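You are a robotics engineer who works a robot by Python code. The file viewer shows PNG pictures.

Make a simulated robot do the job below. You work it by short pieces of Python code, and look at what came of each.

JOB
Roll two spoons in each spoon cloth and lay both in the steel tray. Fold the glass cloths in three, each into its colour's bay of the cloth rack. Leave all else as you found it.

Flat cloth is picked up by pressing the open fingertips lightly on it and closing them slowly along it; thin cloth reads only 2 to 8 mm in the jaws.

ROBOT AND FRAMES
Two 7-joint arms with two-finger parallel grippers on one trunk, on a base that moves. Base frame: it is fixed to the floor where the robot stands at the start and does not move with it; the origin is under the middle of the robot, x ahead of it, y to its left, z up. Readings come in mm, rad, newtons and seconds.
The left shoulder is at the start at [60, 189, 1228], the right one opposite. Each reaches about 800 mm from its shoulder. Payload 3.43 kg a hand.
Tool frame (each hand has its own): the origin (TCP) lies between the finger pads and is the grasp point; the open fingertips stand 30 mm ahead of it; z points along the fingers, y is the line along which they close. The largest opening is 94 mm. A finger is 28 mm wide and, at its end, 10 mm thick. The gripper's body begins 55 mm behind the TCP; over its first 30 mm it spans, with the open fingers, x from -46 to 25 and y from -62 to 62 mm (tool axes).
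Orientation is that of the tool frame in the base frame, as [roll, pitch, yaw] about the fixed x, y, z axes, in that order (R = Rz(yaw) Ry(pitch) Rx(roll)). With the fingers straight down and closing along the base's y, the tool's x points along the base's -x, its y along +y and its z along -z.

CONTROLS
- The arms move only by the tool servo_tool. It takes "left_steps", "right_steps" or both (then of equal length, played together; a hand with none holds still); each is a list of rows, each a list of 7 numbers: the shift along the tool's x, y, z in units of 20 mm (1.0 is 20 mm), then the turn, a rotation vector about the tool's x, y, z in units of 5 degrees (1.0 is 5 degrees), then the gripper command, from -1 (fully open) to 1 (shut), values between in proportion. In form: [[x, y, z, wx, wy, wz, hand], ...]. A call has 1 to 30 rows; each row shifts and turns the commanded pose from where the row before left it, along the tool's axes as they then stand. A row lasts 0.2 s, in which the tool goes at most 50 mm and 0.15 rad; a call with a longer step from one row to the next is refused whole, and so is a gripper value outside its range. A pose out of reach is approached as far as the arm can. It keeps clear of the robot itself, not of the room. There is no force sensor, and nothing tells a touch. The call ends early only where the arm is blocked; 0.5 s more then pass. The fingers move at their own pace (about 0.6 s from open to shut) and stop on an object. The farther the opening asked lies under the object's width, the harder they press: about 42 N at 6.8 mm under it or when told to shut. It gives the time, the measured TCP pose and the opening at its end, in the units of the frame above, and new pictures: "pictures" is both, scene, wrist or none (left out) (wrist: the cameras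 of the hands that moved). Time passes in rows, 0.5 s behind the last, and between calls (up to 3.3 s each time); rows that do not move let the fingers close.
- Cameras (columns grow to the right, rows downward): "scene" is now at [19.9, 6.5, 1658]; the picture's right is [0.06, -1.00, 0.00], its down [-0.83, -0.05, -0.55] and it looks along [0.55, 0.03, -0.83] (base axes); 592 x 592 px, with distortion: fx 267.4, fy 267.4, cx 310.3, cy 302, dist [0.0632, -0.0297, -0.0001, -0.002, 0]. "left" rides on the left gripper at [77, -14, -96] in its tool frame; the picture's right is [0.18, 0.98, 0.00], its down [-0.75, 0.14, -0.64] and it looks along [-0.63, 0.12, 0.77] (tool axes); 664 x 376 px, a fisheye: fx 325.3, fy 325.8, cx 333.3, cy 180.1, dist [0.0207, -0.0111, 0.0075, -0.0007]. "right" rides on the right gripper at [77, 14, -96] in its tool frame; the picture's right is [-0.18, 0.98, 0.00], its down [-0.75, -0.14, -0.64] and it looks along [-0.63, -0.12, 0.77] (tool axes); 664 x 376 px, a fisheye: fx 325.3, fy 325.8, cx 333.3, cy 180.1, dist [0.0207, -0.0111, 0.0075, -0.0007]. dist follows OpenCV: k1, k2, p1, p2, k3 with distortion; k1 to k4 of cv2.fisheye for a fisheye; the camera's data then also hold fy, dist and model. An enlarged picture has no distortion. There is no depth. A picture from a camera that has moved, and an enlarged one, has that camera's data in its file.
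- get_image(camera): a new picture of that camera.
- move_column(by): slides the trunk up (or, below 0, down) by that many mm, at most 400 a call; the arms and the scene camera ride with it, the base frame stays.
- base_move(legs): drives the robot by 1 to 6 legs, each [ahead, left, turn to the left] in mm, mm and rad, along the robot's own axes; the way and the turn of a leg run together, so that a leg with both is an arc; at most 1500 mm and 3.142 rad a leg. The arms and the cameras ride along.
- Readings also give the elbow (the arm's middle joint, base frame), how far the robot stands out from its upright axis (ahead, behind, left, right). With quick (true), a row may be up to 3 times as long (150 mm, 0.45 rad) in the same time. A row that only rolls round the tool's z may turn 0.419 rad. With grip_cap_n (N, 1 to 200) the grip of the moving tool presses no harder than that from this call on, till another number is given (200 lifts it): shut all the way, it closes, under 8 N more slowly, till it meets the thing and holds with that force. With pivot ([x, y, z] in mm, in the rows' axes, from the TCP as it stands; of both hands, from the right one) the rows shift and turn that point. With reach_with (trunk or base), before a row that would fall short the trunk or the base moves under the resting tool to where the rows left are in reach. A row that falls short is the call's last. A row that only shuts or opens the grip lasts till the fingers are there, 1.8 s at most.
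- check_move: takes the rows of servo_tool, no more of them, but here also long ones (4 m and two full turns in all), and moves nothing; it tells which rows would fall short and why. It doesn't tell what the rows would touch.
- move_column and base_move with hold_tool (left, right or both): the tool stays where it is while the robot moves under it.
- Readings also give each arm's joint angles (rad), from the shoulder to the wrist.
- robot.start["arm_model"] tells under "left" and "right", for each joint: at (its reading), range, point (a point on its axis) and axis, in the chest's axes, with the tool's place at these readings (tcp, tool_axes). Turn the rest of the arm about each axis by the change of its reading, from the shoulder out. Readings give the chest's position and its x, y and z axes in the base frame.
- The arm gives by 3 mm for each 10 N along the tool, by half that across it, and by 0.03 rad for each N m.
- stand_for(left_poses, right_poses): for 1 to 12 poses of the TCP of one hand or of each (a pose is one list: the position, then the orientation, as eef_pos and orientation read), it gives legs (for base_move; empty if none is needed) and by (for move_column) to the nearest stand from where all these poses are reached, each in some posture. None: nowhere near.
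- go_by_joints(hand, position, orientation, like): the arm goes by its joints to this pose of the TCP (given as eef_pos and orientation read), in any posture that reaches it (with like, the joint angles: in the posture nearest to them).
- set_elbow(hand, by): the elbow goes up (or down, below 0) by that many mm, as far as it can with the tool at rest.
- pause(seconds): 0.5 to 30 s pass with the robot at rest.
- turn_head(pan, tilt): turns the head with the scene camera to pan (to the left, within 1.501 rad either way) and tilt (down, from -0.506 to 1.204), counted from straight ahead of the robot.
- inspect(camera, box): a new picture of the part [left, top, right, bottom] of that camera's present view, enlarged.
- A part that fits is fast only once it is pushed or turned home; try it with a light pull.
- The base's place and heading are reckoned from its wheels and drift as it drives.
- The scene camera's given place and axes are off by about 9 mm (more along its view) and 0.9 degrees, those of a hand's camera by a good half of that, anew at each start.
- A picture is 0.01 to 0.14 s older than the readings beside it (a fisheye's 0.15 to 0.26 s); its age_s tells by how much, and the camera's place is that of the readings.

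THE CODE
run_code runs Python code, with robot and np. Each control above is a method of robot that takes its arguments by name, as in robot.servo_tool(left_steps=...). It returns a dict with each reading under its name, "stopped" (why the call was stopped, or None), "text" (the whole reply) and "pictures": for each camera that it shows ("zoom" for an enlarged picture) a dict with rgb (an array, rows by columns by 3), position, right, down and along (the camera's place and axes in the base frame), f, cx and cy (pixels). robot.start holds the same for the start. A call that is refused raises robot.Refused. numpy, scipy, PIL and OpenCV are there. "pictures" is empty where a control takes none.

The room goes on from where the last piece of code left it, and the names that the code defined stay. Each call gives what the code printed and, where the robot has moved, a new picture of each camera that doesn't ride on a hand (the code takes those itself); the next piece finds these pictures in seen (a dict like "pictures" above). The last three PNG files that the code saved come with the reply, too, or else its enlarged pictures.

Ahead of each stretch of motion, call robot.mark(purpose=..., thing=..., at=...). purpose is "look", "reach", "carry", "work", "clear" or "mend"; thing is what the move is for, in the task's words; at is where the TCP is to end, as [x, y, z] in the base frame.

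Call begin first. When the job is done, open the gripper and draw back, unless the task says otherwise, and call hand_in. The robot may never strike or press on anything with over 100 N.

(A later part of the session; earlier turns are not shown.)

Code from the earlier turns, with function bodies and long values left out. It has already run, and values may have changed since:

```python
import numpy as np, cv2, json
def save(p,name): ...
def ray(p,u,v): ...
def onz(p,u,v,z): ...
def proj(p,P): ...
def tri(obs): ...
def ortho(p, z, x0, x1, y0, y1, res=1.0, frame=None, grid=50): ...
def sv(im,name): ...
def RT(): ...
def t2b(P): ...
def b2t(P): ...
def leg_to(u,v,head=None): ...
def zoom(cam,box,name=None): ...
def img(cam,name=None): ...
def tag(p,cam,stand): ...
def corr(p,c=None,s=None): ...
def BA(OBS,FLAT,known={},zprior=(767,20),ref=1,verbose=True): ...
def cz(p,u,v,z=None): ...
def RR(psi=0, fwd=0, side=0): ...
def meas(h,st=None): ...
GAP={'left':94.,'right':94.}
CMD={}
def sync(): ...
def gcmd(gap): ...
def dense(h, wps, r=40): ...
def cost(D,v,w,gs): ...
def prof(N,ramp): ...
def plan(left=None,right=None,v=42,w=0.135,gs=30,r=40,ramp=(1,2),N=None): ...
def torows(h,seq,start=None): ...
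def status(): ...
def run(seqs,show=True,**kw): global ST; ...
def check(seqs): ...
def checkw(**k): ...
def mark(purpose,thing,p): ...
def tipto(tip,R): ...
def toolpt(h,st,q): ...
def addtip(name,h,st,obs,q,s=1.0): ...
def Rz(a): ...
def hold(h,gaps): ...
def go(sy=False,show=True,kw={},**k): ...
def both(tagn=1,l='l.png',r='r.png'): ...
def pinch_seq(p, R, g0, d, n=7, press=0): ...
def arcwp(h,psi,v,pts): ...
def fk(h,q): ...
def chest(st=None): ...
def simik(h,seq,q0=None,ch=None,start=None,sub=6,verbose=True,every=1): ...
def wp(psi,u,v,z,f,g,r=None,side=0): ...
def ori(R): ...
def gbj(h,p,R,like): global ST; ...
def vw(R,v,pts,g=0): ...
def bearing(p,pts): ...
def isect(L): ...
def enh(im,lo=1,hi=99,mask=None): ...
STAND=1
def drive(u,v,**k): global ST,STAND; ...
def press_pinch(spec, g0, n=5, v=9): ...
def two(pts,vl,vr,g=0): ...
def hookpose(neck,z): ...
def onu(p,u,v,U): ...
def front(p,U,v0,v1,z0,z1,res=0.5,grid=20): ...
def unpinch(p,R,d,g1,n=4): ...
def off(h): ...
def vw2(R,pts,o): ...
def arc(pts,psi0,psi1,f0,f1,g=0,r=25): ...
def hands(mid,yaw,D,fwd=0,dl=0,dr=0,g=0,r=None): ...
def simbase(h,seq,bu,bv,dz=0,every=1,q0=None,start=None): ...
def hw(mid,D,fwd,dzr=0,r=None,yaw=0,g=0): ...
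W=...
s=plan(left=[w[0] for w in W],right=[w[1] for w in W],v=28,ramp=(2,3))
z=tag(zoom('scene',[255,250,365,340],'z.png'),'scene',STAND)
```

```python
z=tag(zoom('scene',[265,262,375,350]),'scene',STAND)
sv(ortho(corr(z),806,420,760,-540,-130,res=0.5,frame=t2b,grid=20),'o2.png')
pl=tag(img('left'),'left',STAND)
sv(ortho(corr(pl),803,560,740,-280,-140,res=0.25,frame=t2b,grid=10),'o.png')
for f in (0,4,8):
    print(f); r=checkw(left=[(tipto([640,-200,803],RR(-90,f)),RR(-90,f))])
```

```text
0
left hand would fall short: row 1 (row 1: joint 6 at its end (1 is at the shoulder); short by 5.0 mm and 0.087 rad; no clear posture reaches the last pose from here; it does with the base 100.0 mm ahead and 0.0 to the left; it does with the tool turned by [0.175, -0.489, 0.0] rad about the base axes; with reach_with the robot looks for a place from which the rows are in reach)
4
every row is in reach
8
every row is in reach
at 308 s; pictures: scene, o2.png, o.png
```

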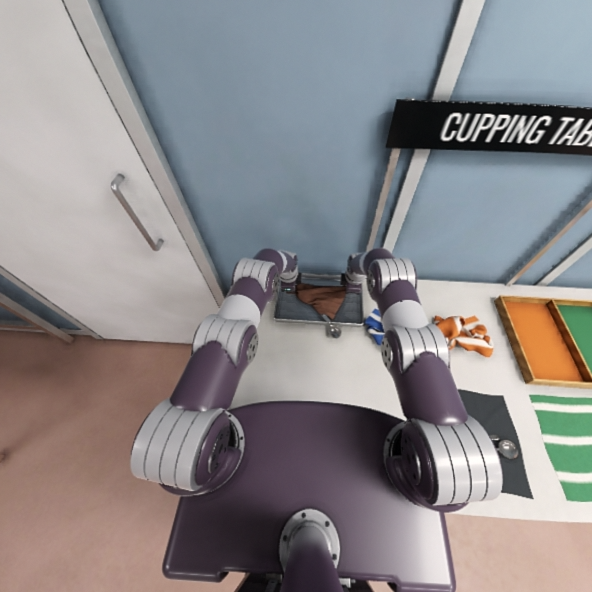

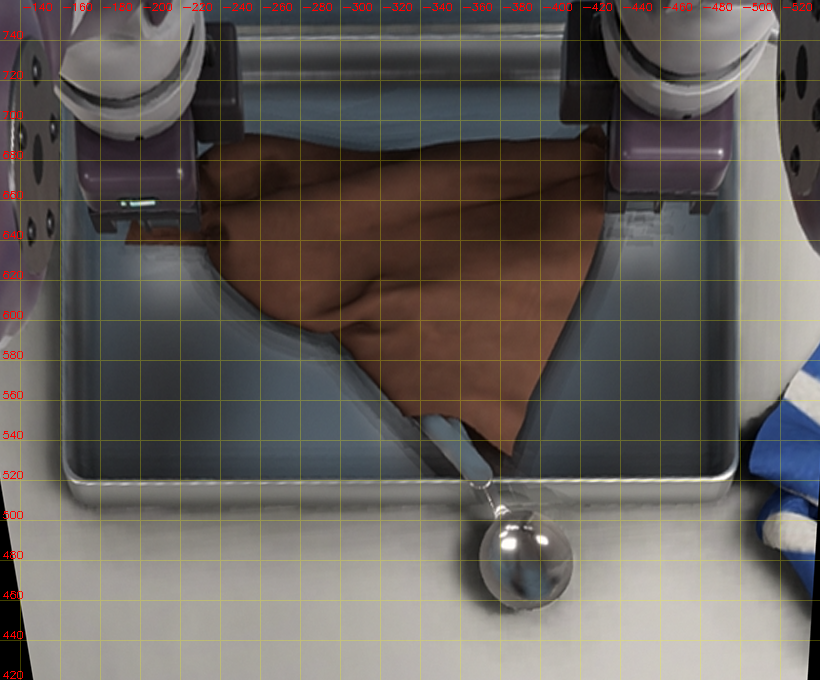

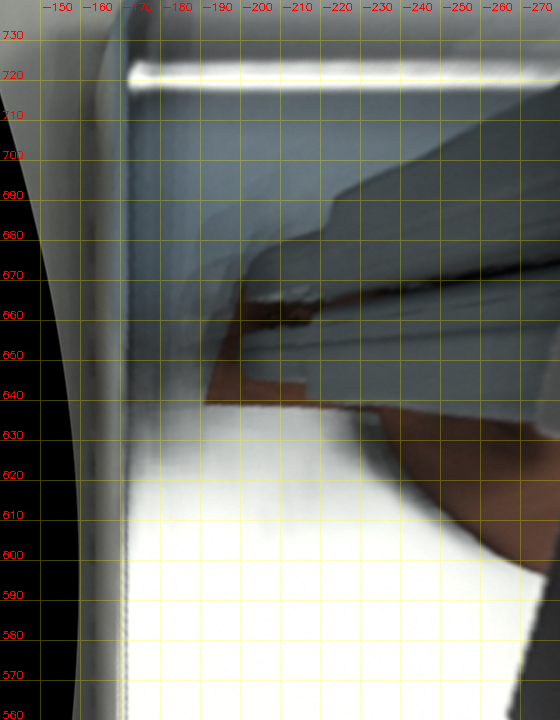

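```python
mark('mend','brown spoon cloth',[641,-196,850])
c,R=CMD['left']
s0=[(c,R,18),(c+[0,4,2],R,20)]
old=CMD['left'];og=GAP['left'];CMD['left']=s0[-1][:2];GAP['left']=20
s=plan(left=[(c+[-2,12,18],RR(-90,11),21,8),wp(-90,645,-196,822,5,21)],v=14)
CMD['left']=old;GAP['left']=og
ok=run({'left':s0+s['left']})
pl=tag(img('left','l.png'),'left',STAND)
sv(ortho(corr(pl),803,560,740,-280,-140,res=0.25,frame=t2b,grid=10),'o.png')
z=tag(zoom('scene',[265,262,375,350],'z.png'),'scene',STAND)
```

```text
left at [ 644.7 -196.3  850.6] err [ 2.3 -0.3 -1.3] rot err [-0.   0.1  0. ] gap 21.0 q [-0.11, 1.72, -0.21, 0.64, -0.01, 0.9, -1.47]
right at [ 648.2 -443.7  848.4] err [ 0.2 -0.2  1.4] rot err [0.1 0.3 0.2] gap 5.8 q [-0.13, 1.57, -0.2, 1.04, -0.07, 0.48, -1.35]
t 310.8 stopped None base [   7.8 -332. ] chest z 1227.8 out [683.0, 250.0, 261.0, 265.0]
at 311 s; pictures: scene, l.png, o.png, z.png
```

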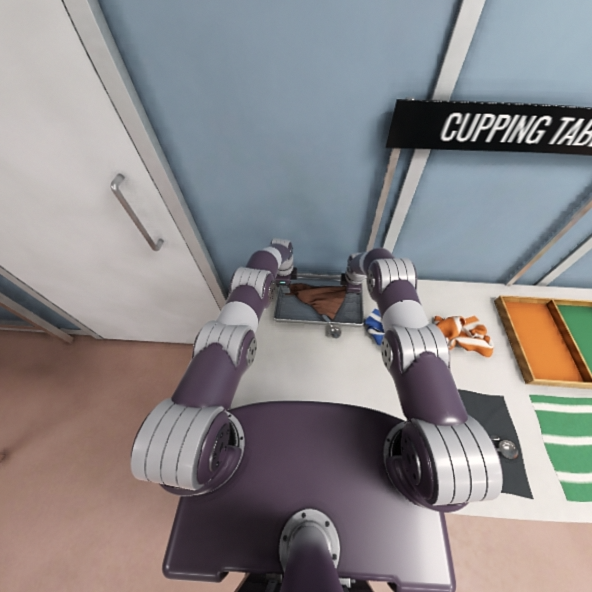

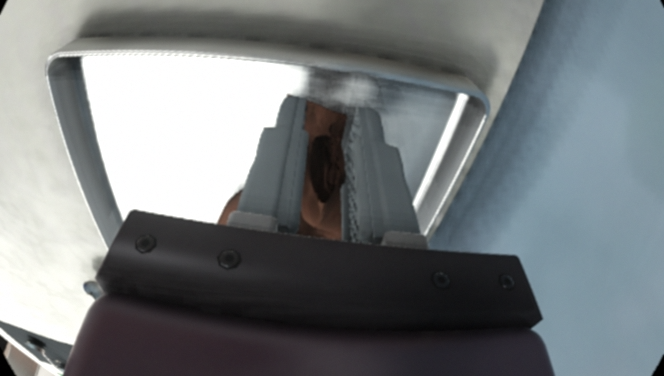

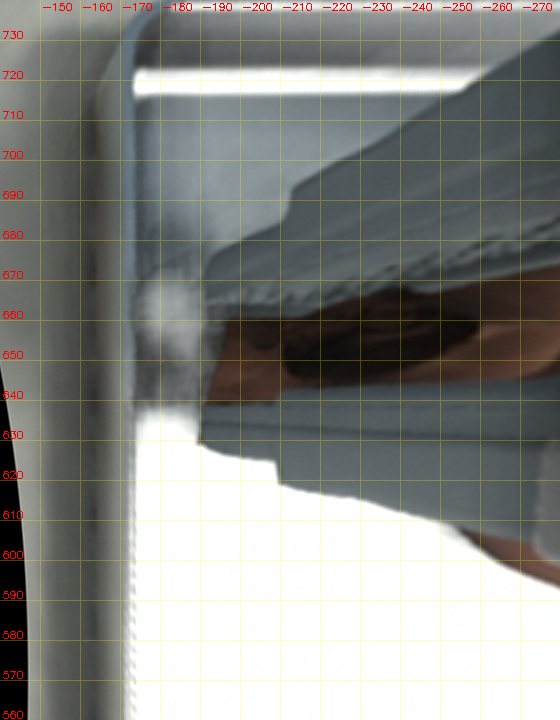

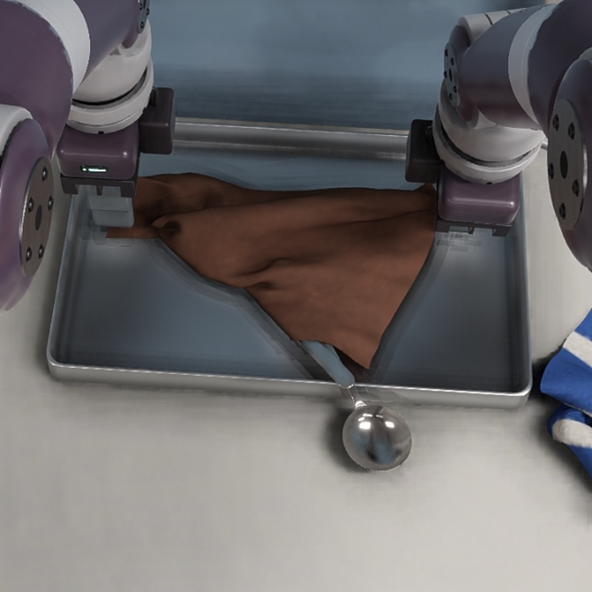

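```python
R=RR(-90,6); p=tipto([650.5,-195,803.5],R)
mark('mend','brown spoon cloth',p)
s=plan(left=[(p+[0,0,8],R,23),(p,R,23)],v=8,r=5,ramp=(0,1))
ok=run(s)
pl=tag(img('left','l.png'),'left',STAND)
```

```text
left at [ 649.6 -195.6  837.2] err [ 2.3 -0.6  3.9] rot err [ 0.1 -0.1 -0. ] gap 22.0 q [-0.11, 1.84, -0.22, 0.47, -0.01, 0.95, -1.47]
right at [ 647.7 -443.7  848.5] err [-0.3 -0.2  1.5] rot err [0.1 0.3 0.2] gap 5.8 q [-0.13, 1.58, -0.2, 1.03, -0.07, 0.48, -1.36]
t 312.5 stopped None base [   7.7 -331.9] chest z 1228.2 out [686.0, 250.0, 261.0, 265.0]
at 313 s; pictures: scene, l.png
```

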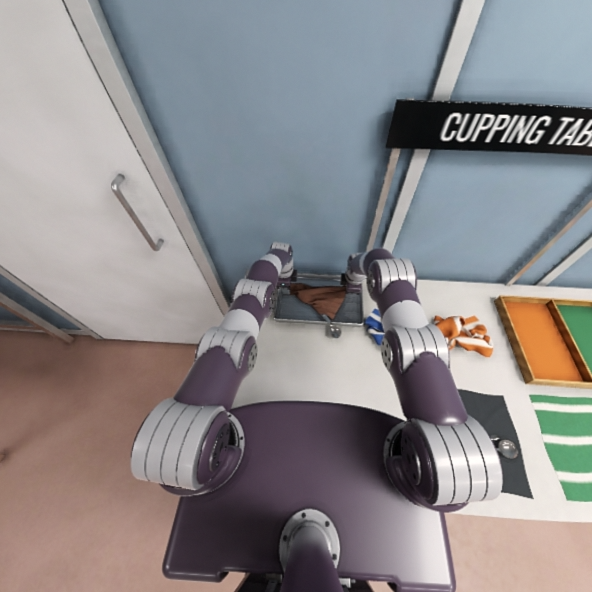

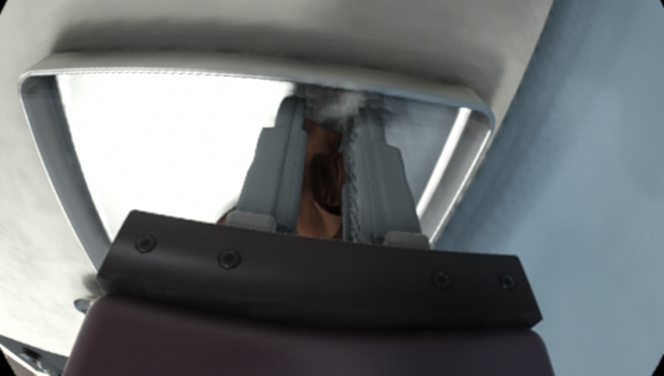

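```python
zl=zoom('left',[265,60,405,200],'zl.png')
z=tag(zoom('scene',[268,272,318,312],'z.png'),'scene',STAND)
```

```text
at 316 s; pictures: zl.png, z.png
```

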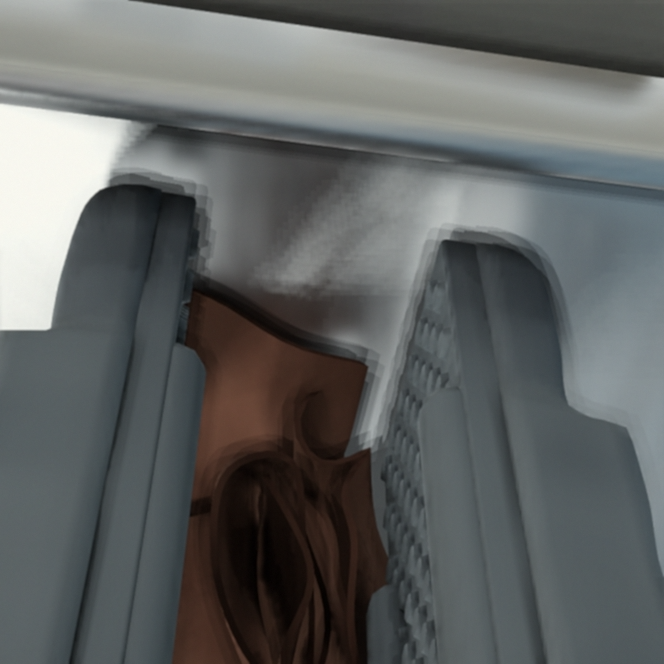

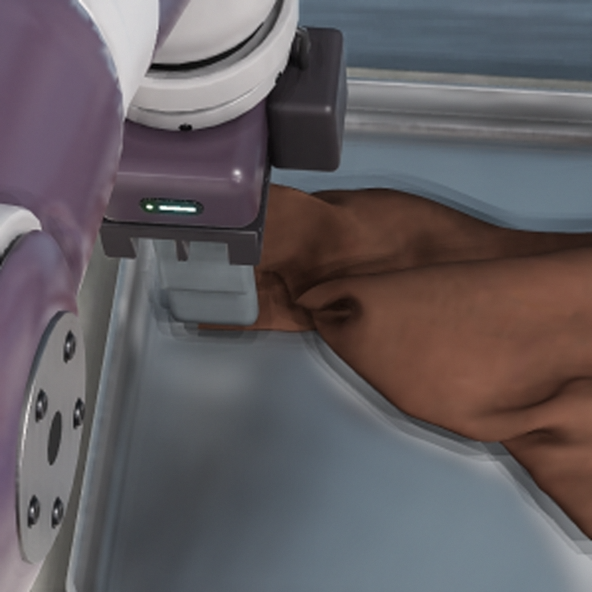

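```python
p,R=CMD['left']; p=p+[0,1,1.2]
ok=run({'left':pinch_seq(p,R,22,[0.4,0,0],n=5)})
zl=zoom('left',[265,60,405,200],'zl.png')
z=tag(zoom('scene',[268,272,318,312],'z.png'),'scene',STAND)
```

```text
left at [ 650.2 -193.5  837.3] err [-0.8  0.5  2.8] rot err [ 0.3 -0.2  0.4] gap 5.7 q [-0.11, 1.83, -0.22, 0.47, -0.02, 0.94, -1.46]
right at [ 648.1 -443.7  848.5] err [ 0.1 -0.2  1.5] rot err [0.1 0.3 0.2] gap 5.8 q [-0.13, 1.57, -0.2, 1.03, -0.07, 0.48, -1.35]
t 317.7 stopped None base [   7.8 -331.9] chest z 1227.6 out [686.0, 250.0, 261.0, 265.0]
at 318 s; pictures: scene, zl.png, z.png
```

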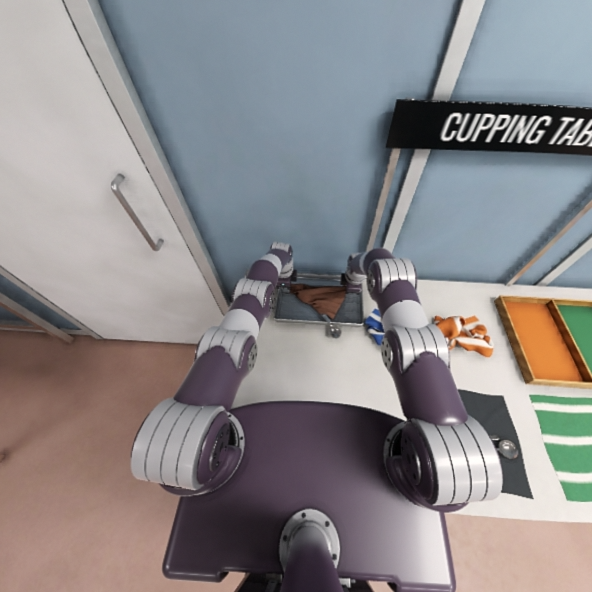

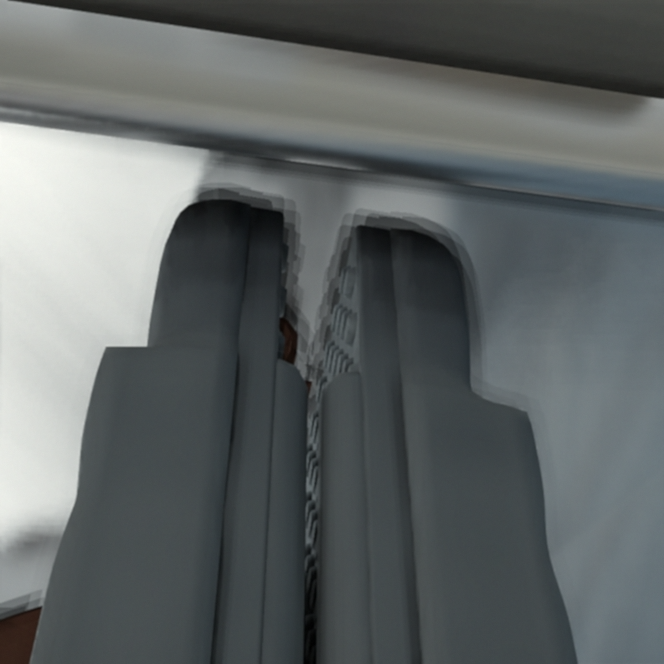

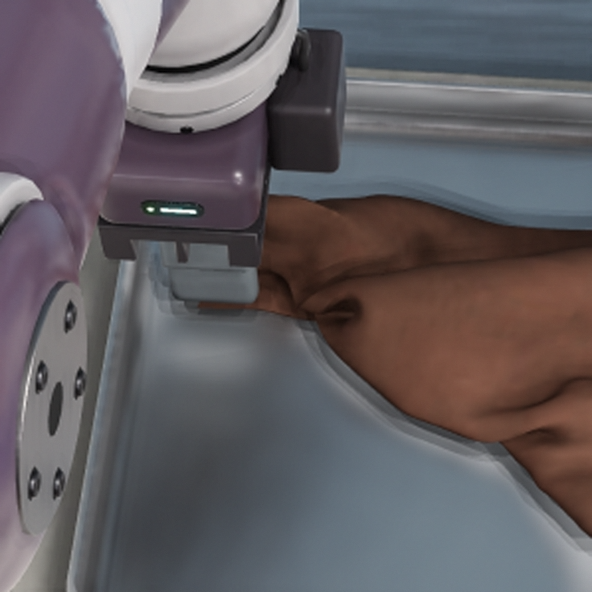

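```python
Lw=[wp(-90,645,-200,850,14,0,20),wp(-90,632,-203,885,20,0)]
Rw=[wp(90,648,-442,855,16,0,20),wp(90,632,-440,888,20,0)]
s=plan(left=Lw,right=Rw,v=16,ramp=(2,2))
for h in s: simik(h,s[h],every=3)
mark('mend','brown spoon cloth',Rw[-1][0])
ok=run(s)
z=tag(zoom('scene',[265,250,375,350],'z.png'),'scene',STAND)
pl,pr=both(STAND)
```

```text
l 0 [650.0, -195.0, 839.0] [-0.11, 1.81, -0.2, 0.5, -0.01, 0.92, -1.47] 
l 3 [639.0, -199.0, 875.0] [-0.12, 1.42, -0.06, 1.03, -0.05, 0.52, -1.42] 
l 6 [624.0, -203.0, 909.0] [-0.13, 1.21, 0.02, 1.29, -0.14, 0.28, -1.32] 
l 7 [622.0, -203.0, 913.0] [-0.14, 1.19, 0.03, 1.32, -0.16, 0.26, -1.3] 
r 0 [647.0, -443.0, 851.0] [-0.13, 1.57, -0.2, 1.04, -0.09, 0.48, -1.34] 
r 3 [639.0, -442.0, 883.0] [-0.14, 1.43, -0.18, 1.2, -0.11, 0.41, -1.33] 
r 6 [624.0, -440.0, 913.0] [-0.15, 1.28, -0.15, 1.41, -0.21, 0.27, -1.21] 
r 7 [622.0, -440.0, 916.0] [-0.15, 1.26, -0.14, 1.44, -0.24, 0.25, -1.19] 
left at [ 620.3 -201.7  913.7] err [-1.5  1.3  0.5] rot err [ 0.1 -0.3  0.2] gap 5.7 q [-0.14, 1.04, 0.32, 1.16, -0.18, 0.27, -1.28]
right at [ 622.2 -439.3  917.5] err [0.5 0.7 1.3] rot err [ 0.   0.3 -0.2] gap 5.8 q [-0.15, 1.01, 0.38, 1.11, -0.18, 0.3, -1.24]
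t 320.0 stopped None base [   7.7 -332. ] chest z 1227.4 out [641.0, 250.0, 263.0, 265.0]
at 321 s; pictures: scene, z.png, l.png, r.png
```

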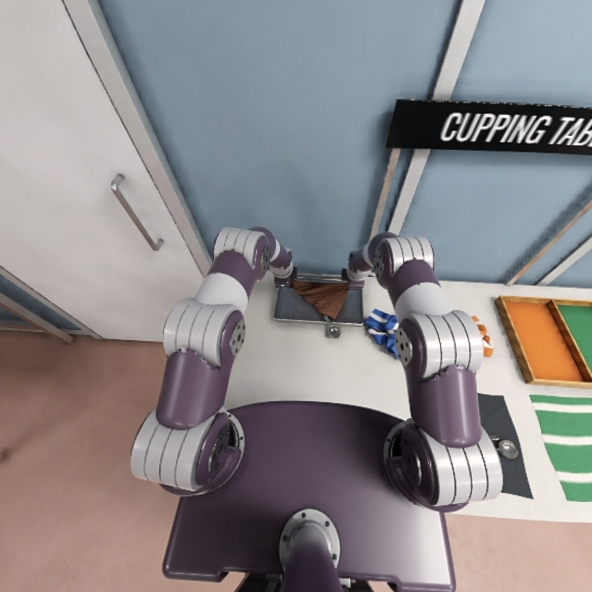

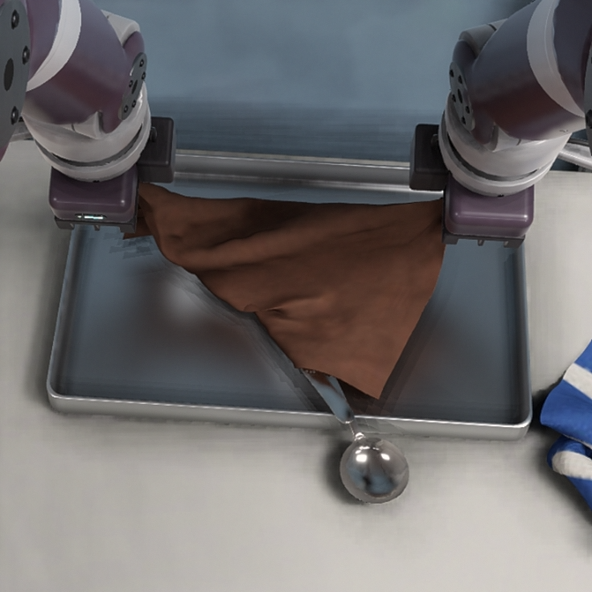

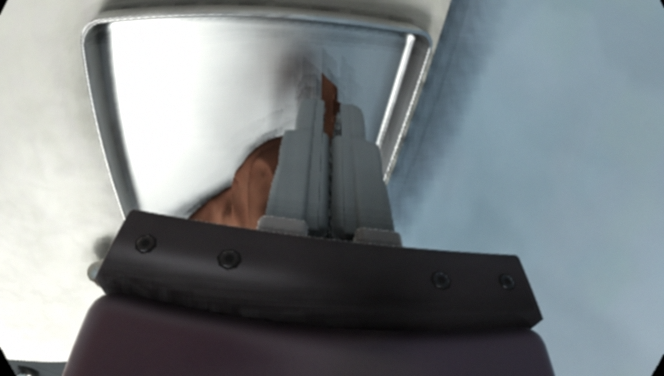

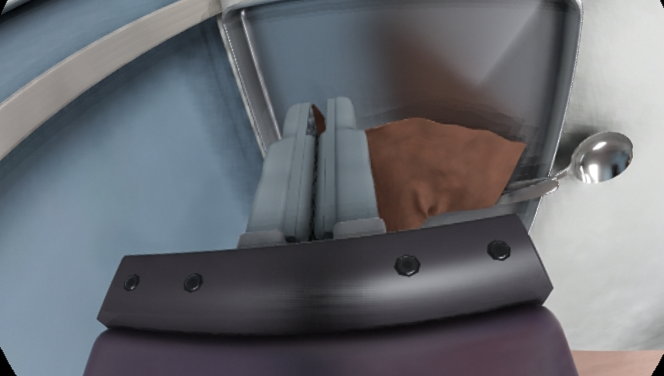

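```python
Lw=[wp(-90,618,-208,985,24,0)]
Rw=[wp(90,618,-440,985,24,0)]
s=plan(left=Lw,right=Rw,v=18,ramp=(1,2))
for h in s: simik(h,s[h],every=3)
mark('mend','brown spoon cloth',Rw[-1][0])
ok=run(s)
z=tag(zoom('scene',[260,235,380,350],'z.png'),'scene',STAND)
pl,pr=both(STAND)
```

```text
l 0 [621.0, -203.0, 921.0] [-0.14, 1.04, 0.31, 1.16, -0.15, 0.29, -1.31] 
l 3 [613.0, -206.0, 967.0] [-0.15, 0.88, 0.34, 1.28, -0.19, 0.27, -1.27] 
l 6 [607.0, -208.0, 1007.0] [-0.15, 0.76, 0.35, 1.36, -0.21, 0.27, -1.24] 
l 7 [606.0, -208.0, 1012.0] [-0.15, 0.74, 0.35, 1.37, -0.21, 0.27, -1.24] 
r 0 [621.0, -440.0, 924.0] [-0.15, 0.99, 0.39, 1.12, -0.2, 0.3, -1.22] 
r 3 [613.0, -440.0, 968.0] [-0.16, 0.83, 0.42, 1.23, -0.24, 0.28, -1.19] 
r 6 [607.0, -440.0, 1007.0] [-0.16, 0.71, 0.43, 1.31, -0.26, 0.29, -1.16] 
r 7 [606.0, -440.0, 1012.0] [-0.16, 0.69, 0.43, 1.32, -0.26, 0.29, -1.16] 
left at [ 604.1 -208.7 1011.6] err [-1.7 -0.7 -0.8] rot err [-0.2  0.1  0.1] gap 5.7 q [-0.16, 0.73, 0.35, 1.38, -0.22, 0.27, -1.22]
right at [ 605.2 -439.6 1012.6] err [-0.6  0.4  0.2] rot err [ 0.   0.  -0.1] gap 5.7 q [-0.16, 0.68, 0.44, 1.34, -0.26, 0.28, -1.16]
t 322.7 stopped None base [   7.8 -332. ] chest z 1227.4 out [623.0, 250.0, 264.0, 265.0]
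at 323 s; pictures: scene, z.png, l.png, r.png
```

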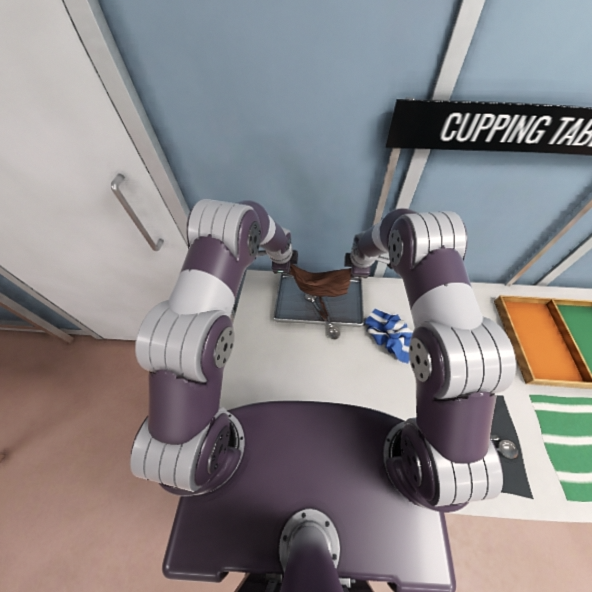

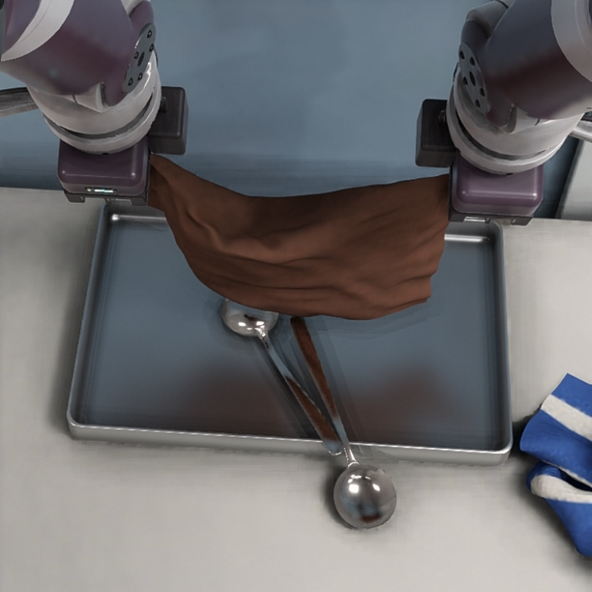

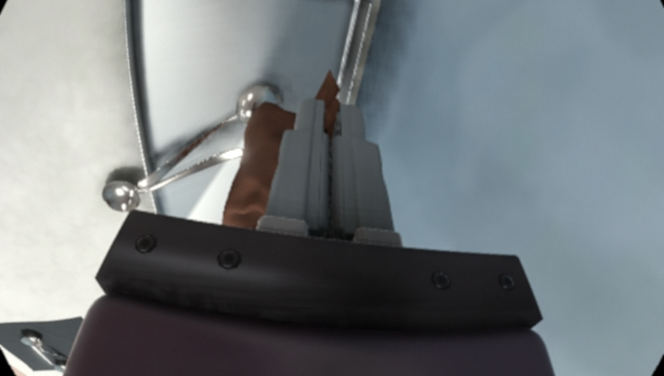

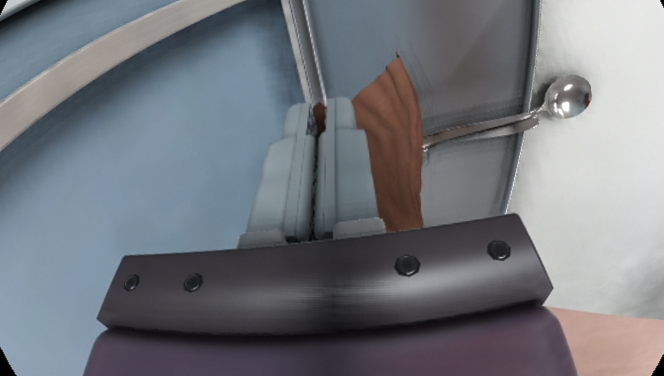

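```python
Lw=[wp(-90,600,-200,1075,28,0,40),wp(-90,470,-160,1085,25,0)]
Rw=[wp(90,600,-432,1075,28,0,40),wp(90,470,-392,1085,25,0)]
s=plan(left=Lw,right=Rw,v=30,ramp=(1,3))
for h in s: simik(h,s[h],every=2)
r=check(s)
```

```text
l 0 [603.0, -207.0, 1026.0] [-0.15, 0.7, 0.35, 1.4, -0.21, 0.27, -1.24] 
l 2 [589.0, -202.0, 1078.0] [-0.15, 0.54, 0.35, 1.51, -0.22, 0.28, -1.24] 
l 4 [548.0, -188.0, 1105.0] [-0.13, 0.36, 0.38, 1.69, -0.21, 0.24, -1.26] 
l 6 [496.0, -172.0, 1109.0] [-0.1, 0.21, 0.42, 1.88, -0.2, 0.18, -1.3] 
l 8 [464.0, -162.0, 1112.0] [-0.07, 0.12, 0.43, 2.0, -0.16, 0.16, -1.36] 
l 9 [457.0, -160.0, 1112.0] [-0.07, 0.1, 0.43, 2.02, -0.15, 0.15, -1.37] 
r 0 [603.0, -439.0, 1026.0] [-0.17, 0.65, 0.44, 1.35, -0.27, 0.29, -1.15] 
r 2 [589.0, -434.0, 1078.0] [-0.19, 0.49, 0.44, 1.45, -0.31, 0.31, -1.1] 
r 4 [548.0, -420.0, 1105.0] [-0.24, 0.31, 0.5, 1.58, -0.4, 0.31, -0.96] 
r 6 [496.0, -404.0, 1109.0] [-0.32, 0.15, 0.59, 1.71, -0.51, 0.3, -0.78] 
r 8 [464.0, -394.0, 1112.0] [-0.38, 0.05, 0.64, 1.78, -0.56, 0.31, -0.67] 
r 9 [457.0, -392.0, 1112.0] [-0.39, 0.03, 0.65, 1.79, -0.57, 0.32, -0.65] 
10 rows: every row is in reach
at 324 s; pictures: scene
```

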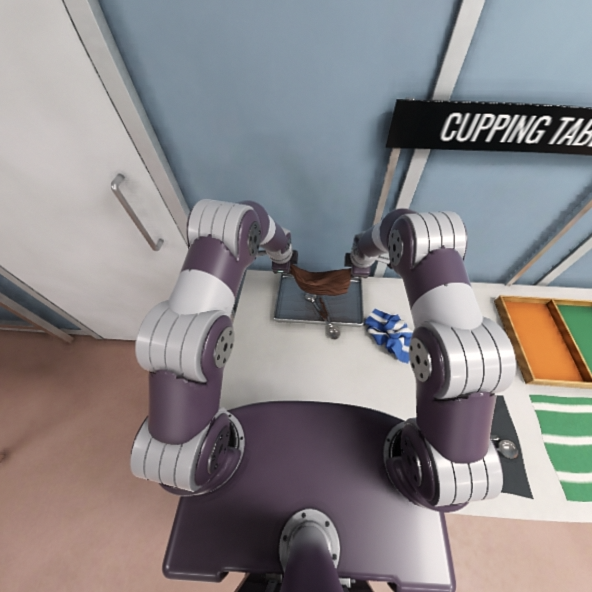

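```python
Lw=[wp(-90,600,-208,1075,28,0)]
Rw=[wp(90,600,-440,1075,28,0)]
s=plan(left=Lw,right=Rw,v=28,ramp=(1,2))
mark('mend','brown spoon cloth',[480,-420,1100])
ok=run(s,show=False)
drive(-105,-315)
z=tag(zoom('scene',[240,195,400,350],'z.png'),'scene',STAND)
pl,pr=both(STAND)
```

```text
[-112.58057142186829, 18.395924508516654, 0.0]
left at [ 471.8 -191.3 1102.1] err [0. 0. 0.] rot err [0. 0. 0.] gap 5.6 q [-0.17, 0.47, 0.35, 1.54, -0.26, 0.3, -1.18]
right at [ 473.2 -421.5 1100.6] err [0. 0. 0.] rot err [0. 0. 0.] gap 5.7 q [-0.18, 0.43, 0.43, 1.5, -0.3, 0.31, -1.12]
t 327.5 stopped None base [-106.  -311.1] chest z 1229.6 out [605.0, 265.0, 265.0, 265.0]
at 328 s; pictures: scene, z.png, l.png, r.png
```

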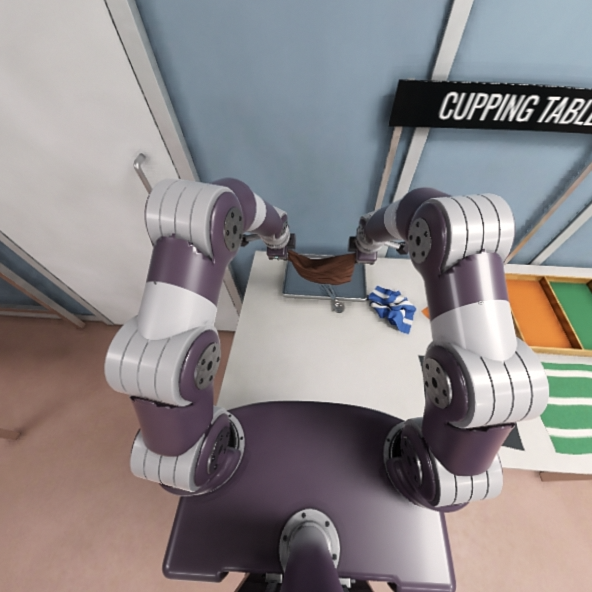

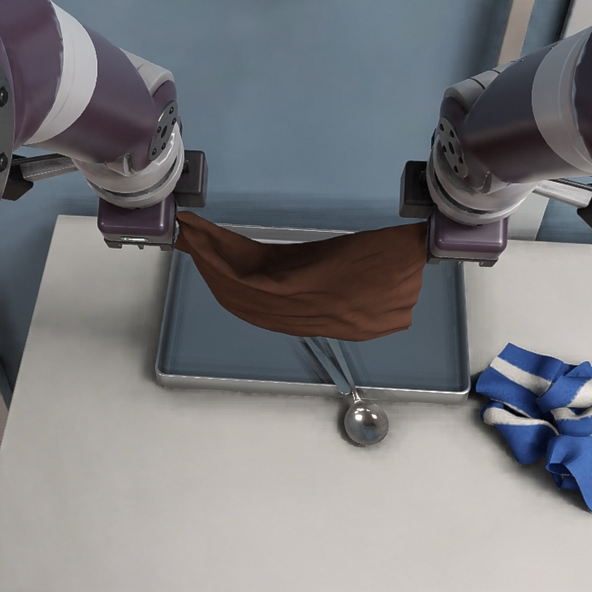

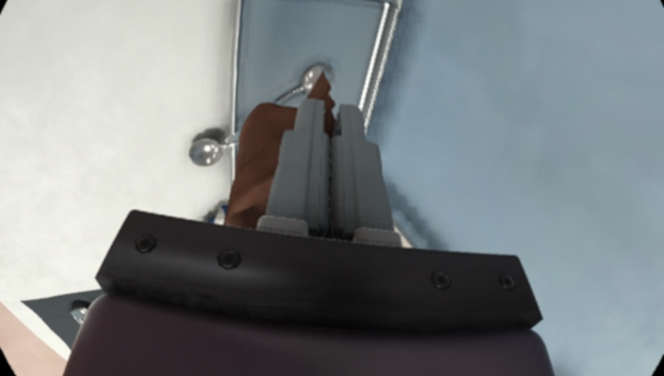

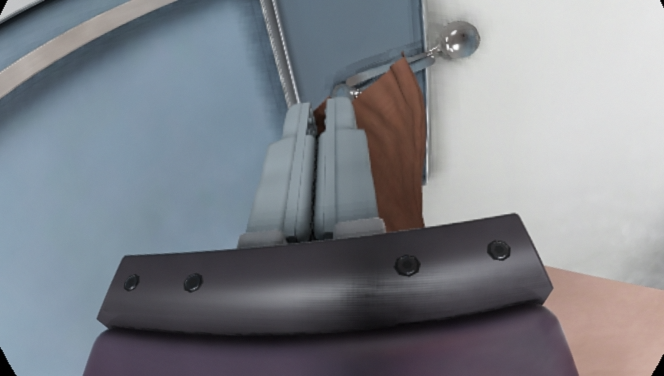

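```python
Lw=[wp(-90,440,-180,975,8,0,30),wp(-90,400,-178,905,0,0,30),wp(-90,305,-178,815,0,0,15),wp(-90,290,-178,803,0,0)]
Rw=[wp(90,440,-412,975,8,0,30),wp(90,400,-412,905,0,0,30),wp(90,305,-414,815,0,0,15),wp(90,290,-414,803,0,0)]
s=plan(left=Lw,right=Rw,v=30,ramp=(1,3))
for h in s: simik(h,s[h],every=2)
mark('mend','brown spoon cloth',Rw[-1][0])
ok=run(s)
z=tag(zoom('scene',[240,285,390,400],'z.png'),'scene',STAND)
pl,pr=both(STAND)
```

```text
l 0 [467.0, -190.0, 1089.0] [-0.16, 0.51, 0.34, 1.53, -0.2, 0.32, -1.24] 
l 2 [448.0, -184.0, 1038.0] [-0.15, 0.64, 0.33, 1.46, -0.08, 0.45, -1.38] 
l 4 [426.0, -180.0, 987.0] [-0.13, 0.77, 0.33, 1.4, -0.02, 0.54, -1.43] 
l 6 [399.0, -178.0, 939.0] [-0.13, 0.85, 0.36, 1.39, -0.0, 0.53, -1.45] 
l 8 [361.0, -178.0, 898.0] [-0.14, 0.86, 0.45, 1.47, 0.0, 0.37, -1.44] 
l 10 [321.0, -178.0, 860.0] [-0.16, 0.88, 0.53, 1.53, 0.0, 0.21, -1.43] 
l 12 [295.0, -178.0, 837.0] [-0.17, 0.9, 0.59, 1.55, 0.01, 0.1, -1.43] 
l 13 [290.0, -178.0, 833.0] [-0.17, 0.9, 0.6, 1.56, 0.01, 0.08, -1.43] 
r 0 [468.0, -420.0, 1088.0] [-0.18, 0.47, 0.42, 1.47, -0.26, 0.34, -1.15] 
r 2 [448.0, -415.0, 1037.0] [-0.18, 0.61, 0.4, 1.41, -0.11, 0.47, -1.28] 
r 4 [426.0, -412.0, 986.0] [-0.19, 0.74, 0.4, 1.35, -0.04, 0.56, -1.34] 
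r 6 [399.0, -412.0, 938.0] [-0.19, 0.82, 0.43, 1.34, -0.01, 0.55, -1.36] 
r 8 [361.0, -413.0, 898.0] [-0.2, 0.83, 0.51, 1.41, -0.0, 0.39, -1.35] 
r 10 [321.0, -414.0, 860.0] [-0.23, 0.84, 0.6, 1.47, -0.0, 0.23, -1.33] 
r 12 [295.0, -414.0, 837.0] [-0.24, 0.86, 0.66, 1.49, -0.01, 0.13, -1.31] 
r 13 [290.0, -414.0, 833.0] [-0.25, 0.87, 0.67, 1.5, -0.01, 0.11, -1.3] 
left at [ 289.2 -178.6  833. ] err [-0.8 -0.6 -0. ] rot err [-0.2  0.  -0.1] gap 5.0 q [-0.17, 0.89, 0.61, 1.56, 0.03, 0.08, -1.44]
right at [ 287.6 -415.6  834.5] err [-2.4 -1.6  1.5] rot err [-0.1 -0.   0.1] gap 5.7 q [-0.24, 0.84, 0.68, 1.52, -0.01, 0.09, -1.3]
t 331.2 stopped None base [-106.  -311.1] chest z 1229.6 out [447.0, 265.0, 265.0, 268.0]
at 332 s; pictures: scene, z.png, l.png, r.png
```

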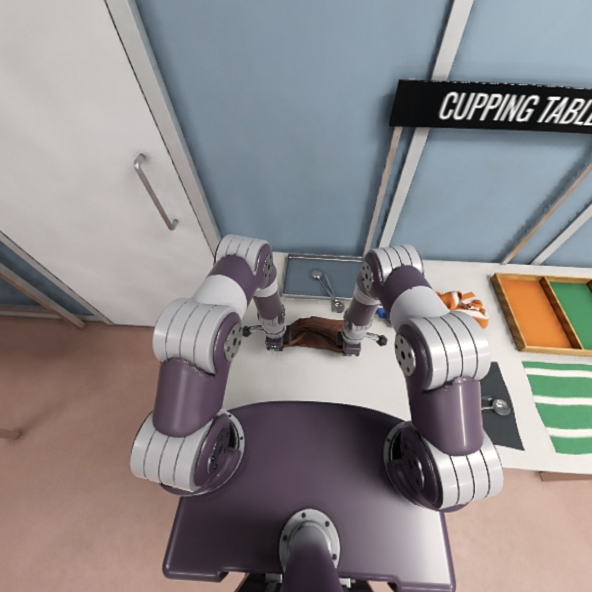

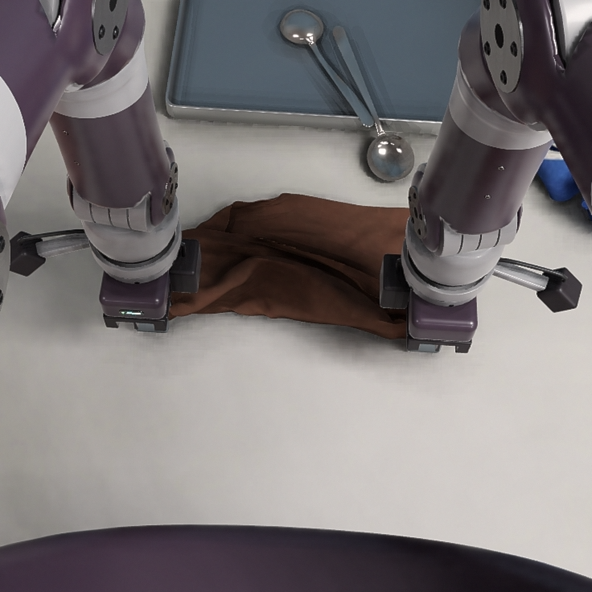

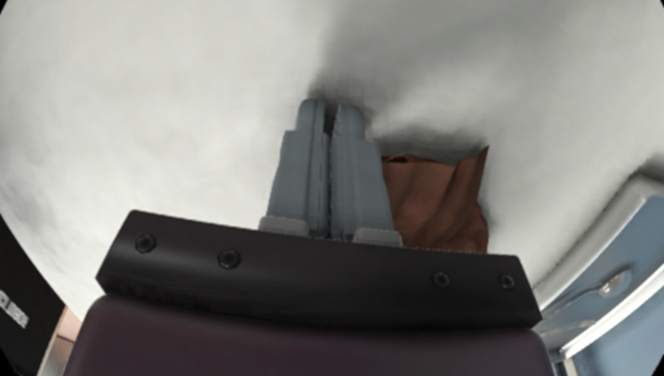

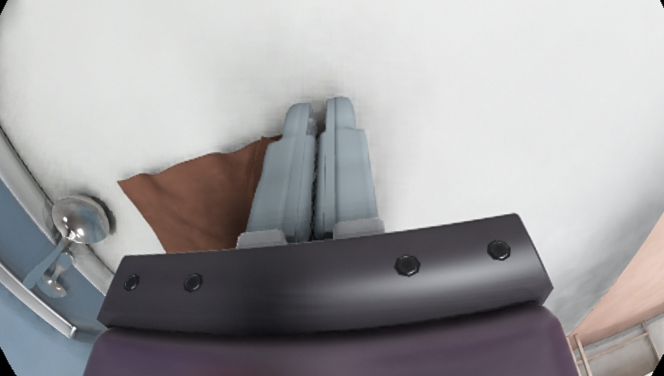

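```python
a=ortho(corr(pl),803,240,460,-300,-140,res=0.4,frame=t2b,grid=20)
b=ortho(corr(pr),803,240,460,-460,-300,res=0.4,frame=t2b,grid=20)
sv(np.hstack([a,b]),'o.png')
sv(enh(ortho(corr(z),805,240,520,-480,-120,res=0.45,frame=t2b,grid=20)),'o2.png')
zl=zoom('left',[370,120,510,260],'zl.png')
```

```text
at 335 s; pictures: o.png, o2.png, zl.png
```

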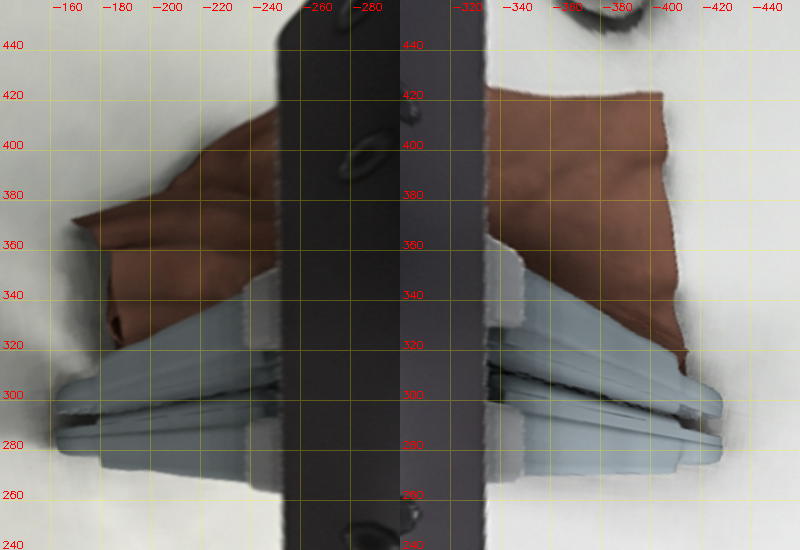

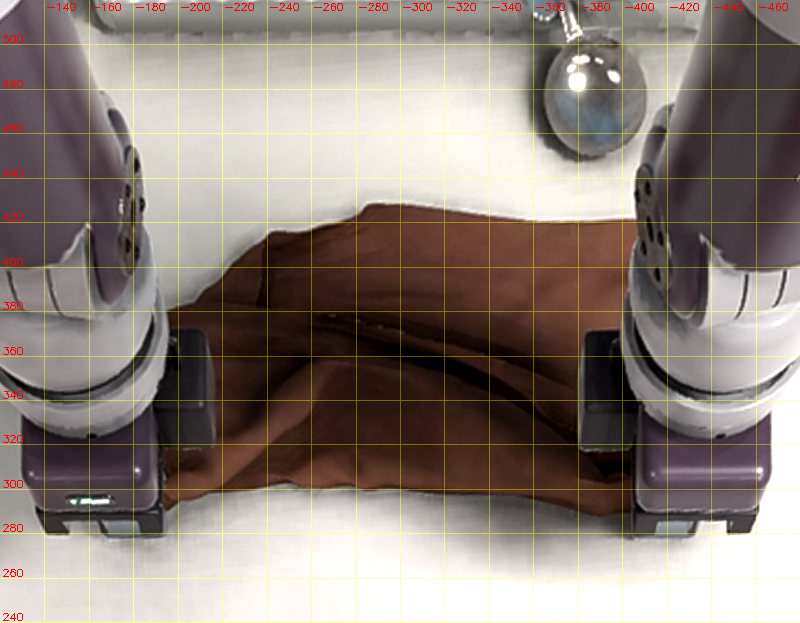

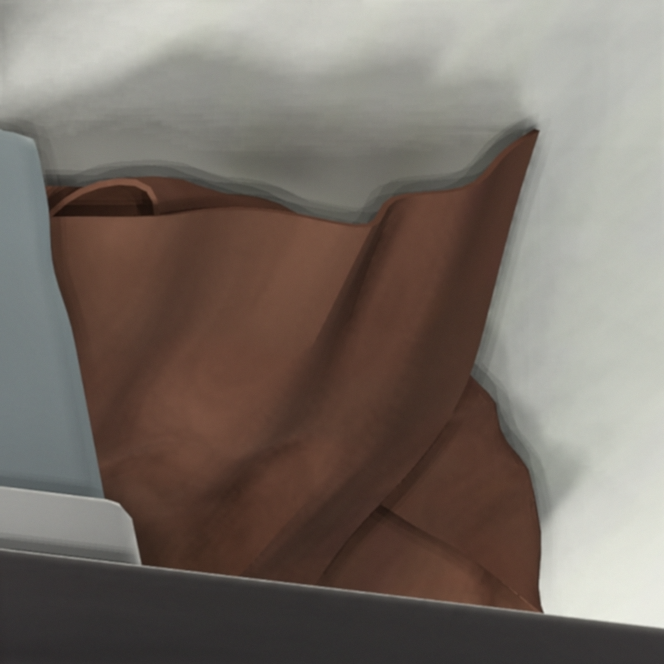

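```python
mark('mend','brown spoon cloth',[365,-180,865])
cl,Rl0=CMD['left'];cr,Rr0=CMD['right']
s0={'left':[(cl,Rl0,20),(cl+[0,2,2],Rl0,30)],'right':[(cr,Rr0,20),(cr+[0,-2,2],Rr0,30)]}
old=dict(CMD);oldg=dict(GAP)
for h in s0: CMD[h]=s0[h][-1][:2];GAP[h]=30
s=plan(left=[(cl+[4,8,30],None,30,15),([355,-178,875],RR(-90),30)],right=[(cr+[2,-8,25],None,40,15),([305,-420,875],RR(90),50)],v=22)
CMD.update(old);GAP.update(oldg)
ok=run({h:s0[h]+s[h] for h in s})
z=tag(zoom('scene',[250,295,380,385],'z.png'),'scene',STAND)
pl,pr=both(STAND)
```

```text
left at [ 355.4 -177.5  875. ] err [ 0.4  0.5 -0. ] rot err [-0.2  0.3  0. ] gap 30.3 q [-0.14, 0.89, 0.48, 1.44, 0.01, 0.33, -1.45]
right at [ 304.6 -421.5  875.4] err [-0.4 -1.5  0.4] rot err [-0.1  0.1  0.1] gap 49.6 q [-0.22, 0.74, 0.64, 1.57, 0.0, 0.19, -1.35]
t 337.6 stopped None base [-106.  -311.1] chest z 1229.6 out [512.0, 265.0, 263.0, 267.0]
at 338 s; pictures: scene, z.png, l.png, r.png
```

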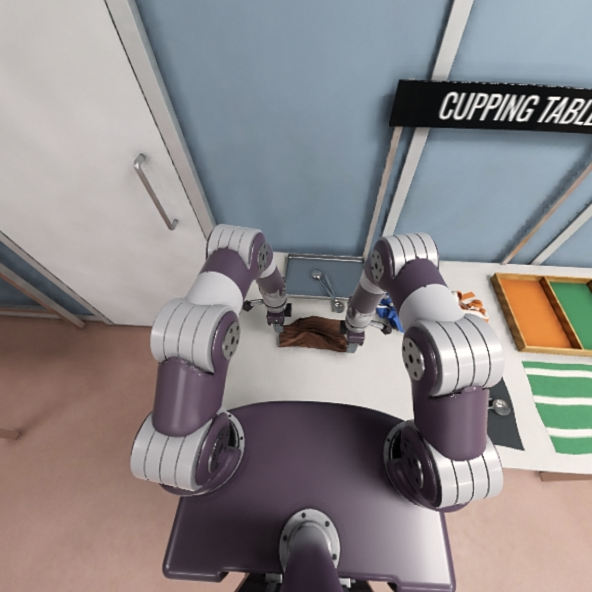

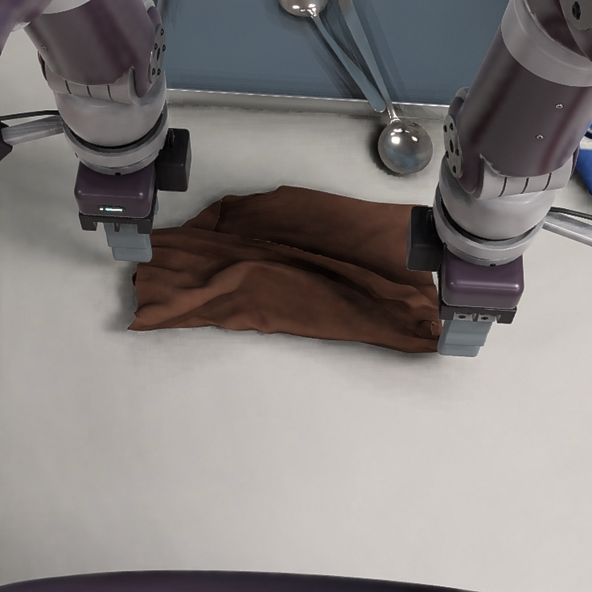

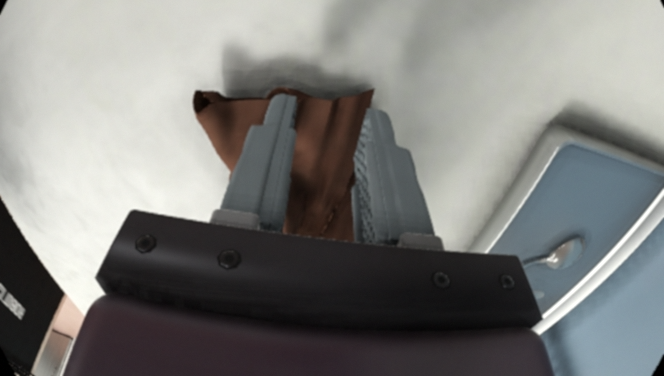

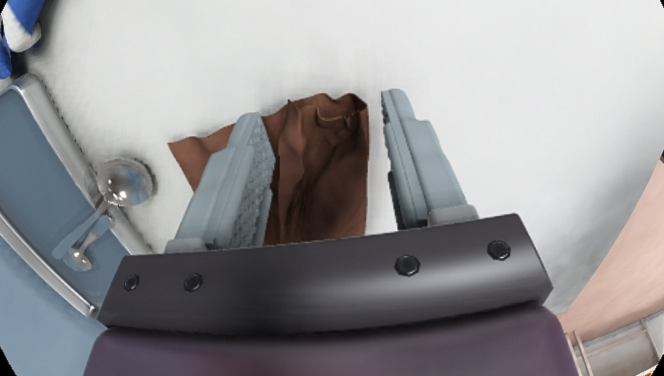

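```python
zr=tag(zoom('right',[255,75,385,205]),'right',STAND); sv(enh(zr['rgb']),'zr.png')
zs=tag(zoom('scene',[305,312,360,360]),'scene',STAND); sv(enh(zs['rgb']),'zs.png')
zl=tag(zoom('left',[185,60,385,240]),'left',STAND); sv(enh(zl['rgb']),'zl.png')
```

```text
at 338 s; pictures: zr.png, zs.png, zl.png
```

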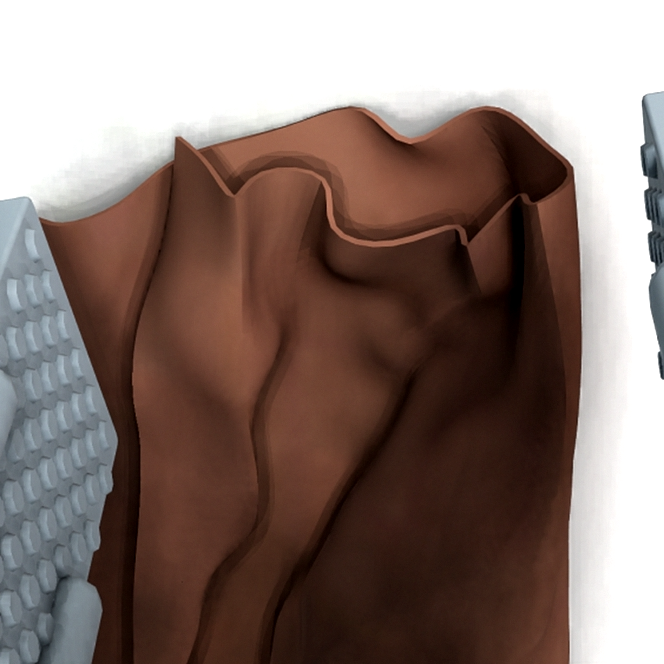

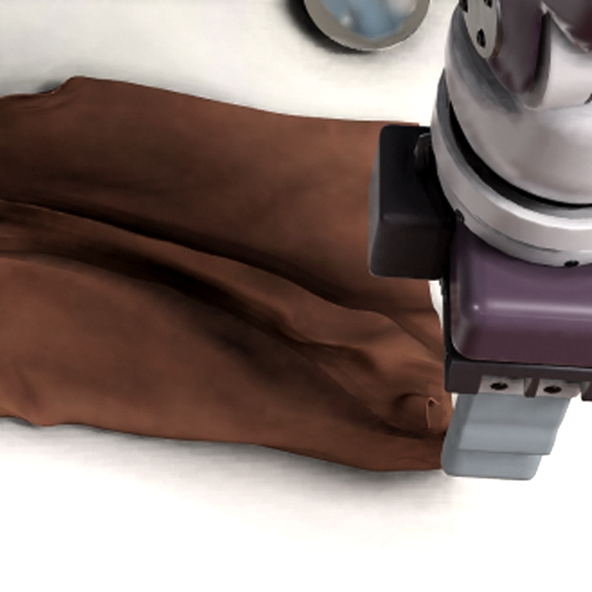

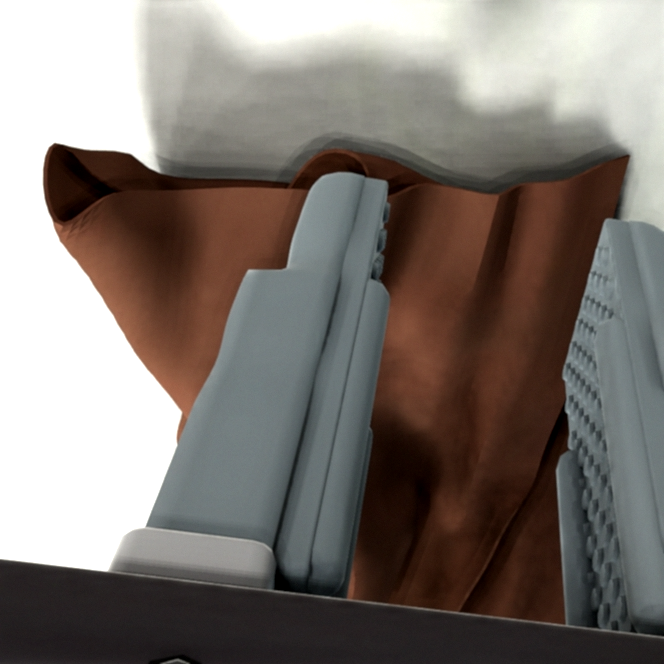

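```python
for zz in (803,810,818): print(zz,'TR',cz(zr,178,137,zz),'notch',cz(zr,233,195,zz),'edge',cz(zr,135,330,zz),'TL',cz(zl,629,156,zz))
sv(enh(ortho(corr(zr),810,270,370,-430,-340,res=0.15,frame=t2b,grid=10)),'o.png')
sv(enh(ortho(corr(zs),810,270,430,-430,-270,res=0.25,frame=t2b,grid=10)),'o2.png')
```

```text
803 TR [ 328.3 -418.7  803. ] notch [ 323.8 -410.2  803. ] edge [ 340.9 -393.8  803. ] TL [ 381.7 -169.3  803. ]
810 TR [ 326.7 -421.8  810. ] notch [ 322.3 -413.7  810. ] edge [ 338.7 -397.9  810. ] TL [ 380.2 -166.4  810. ]
818 TR [ 324.8 -425.4  818. ] notch [ 320.7 -417.7  818. ] edge [ 336.3 -402.7  818. ] TL [ 378.5 -163.1  818. ]
at 338 s; pictures: o.png, o2.png
```

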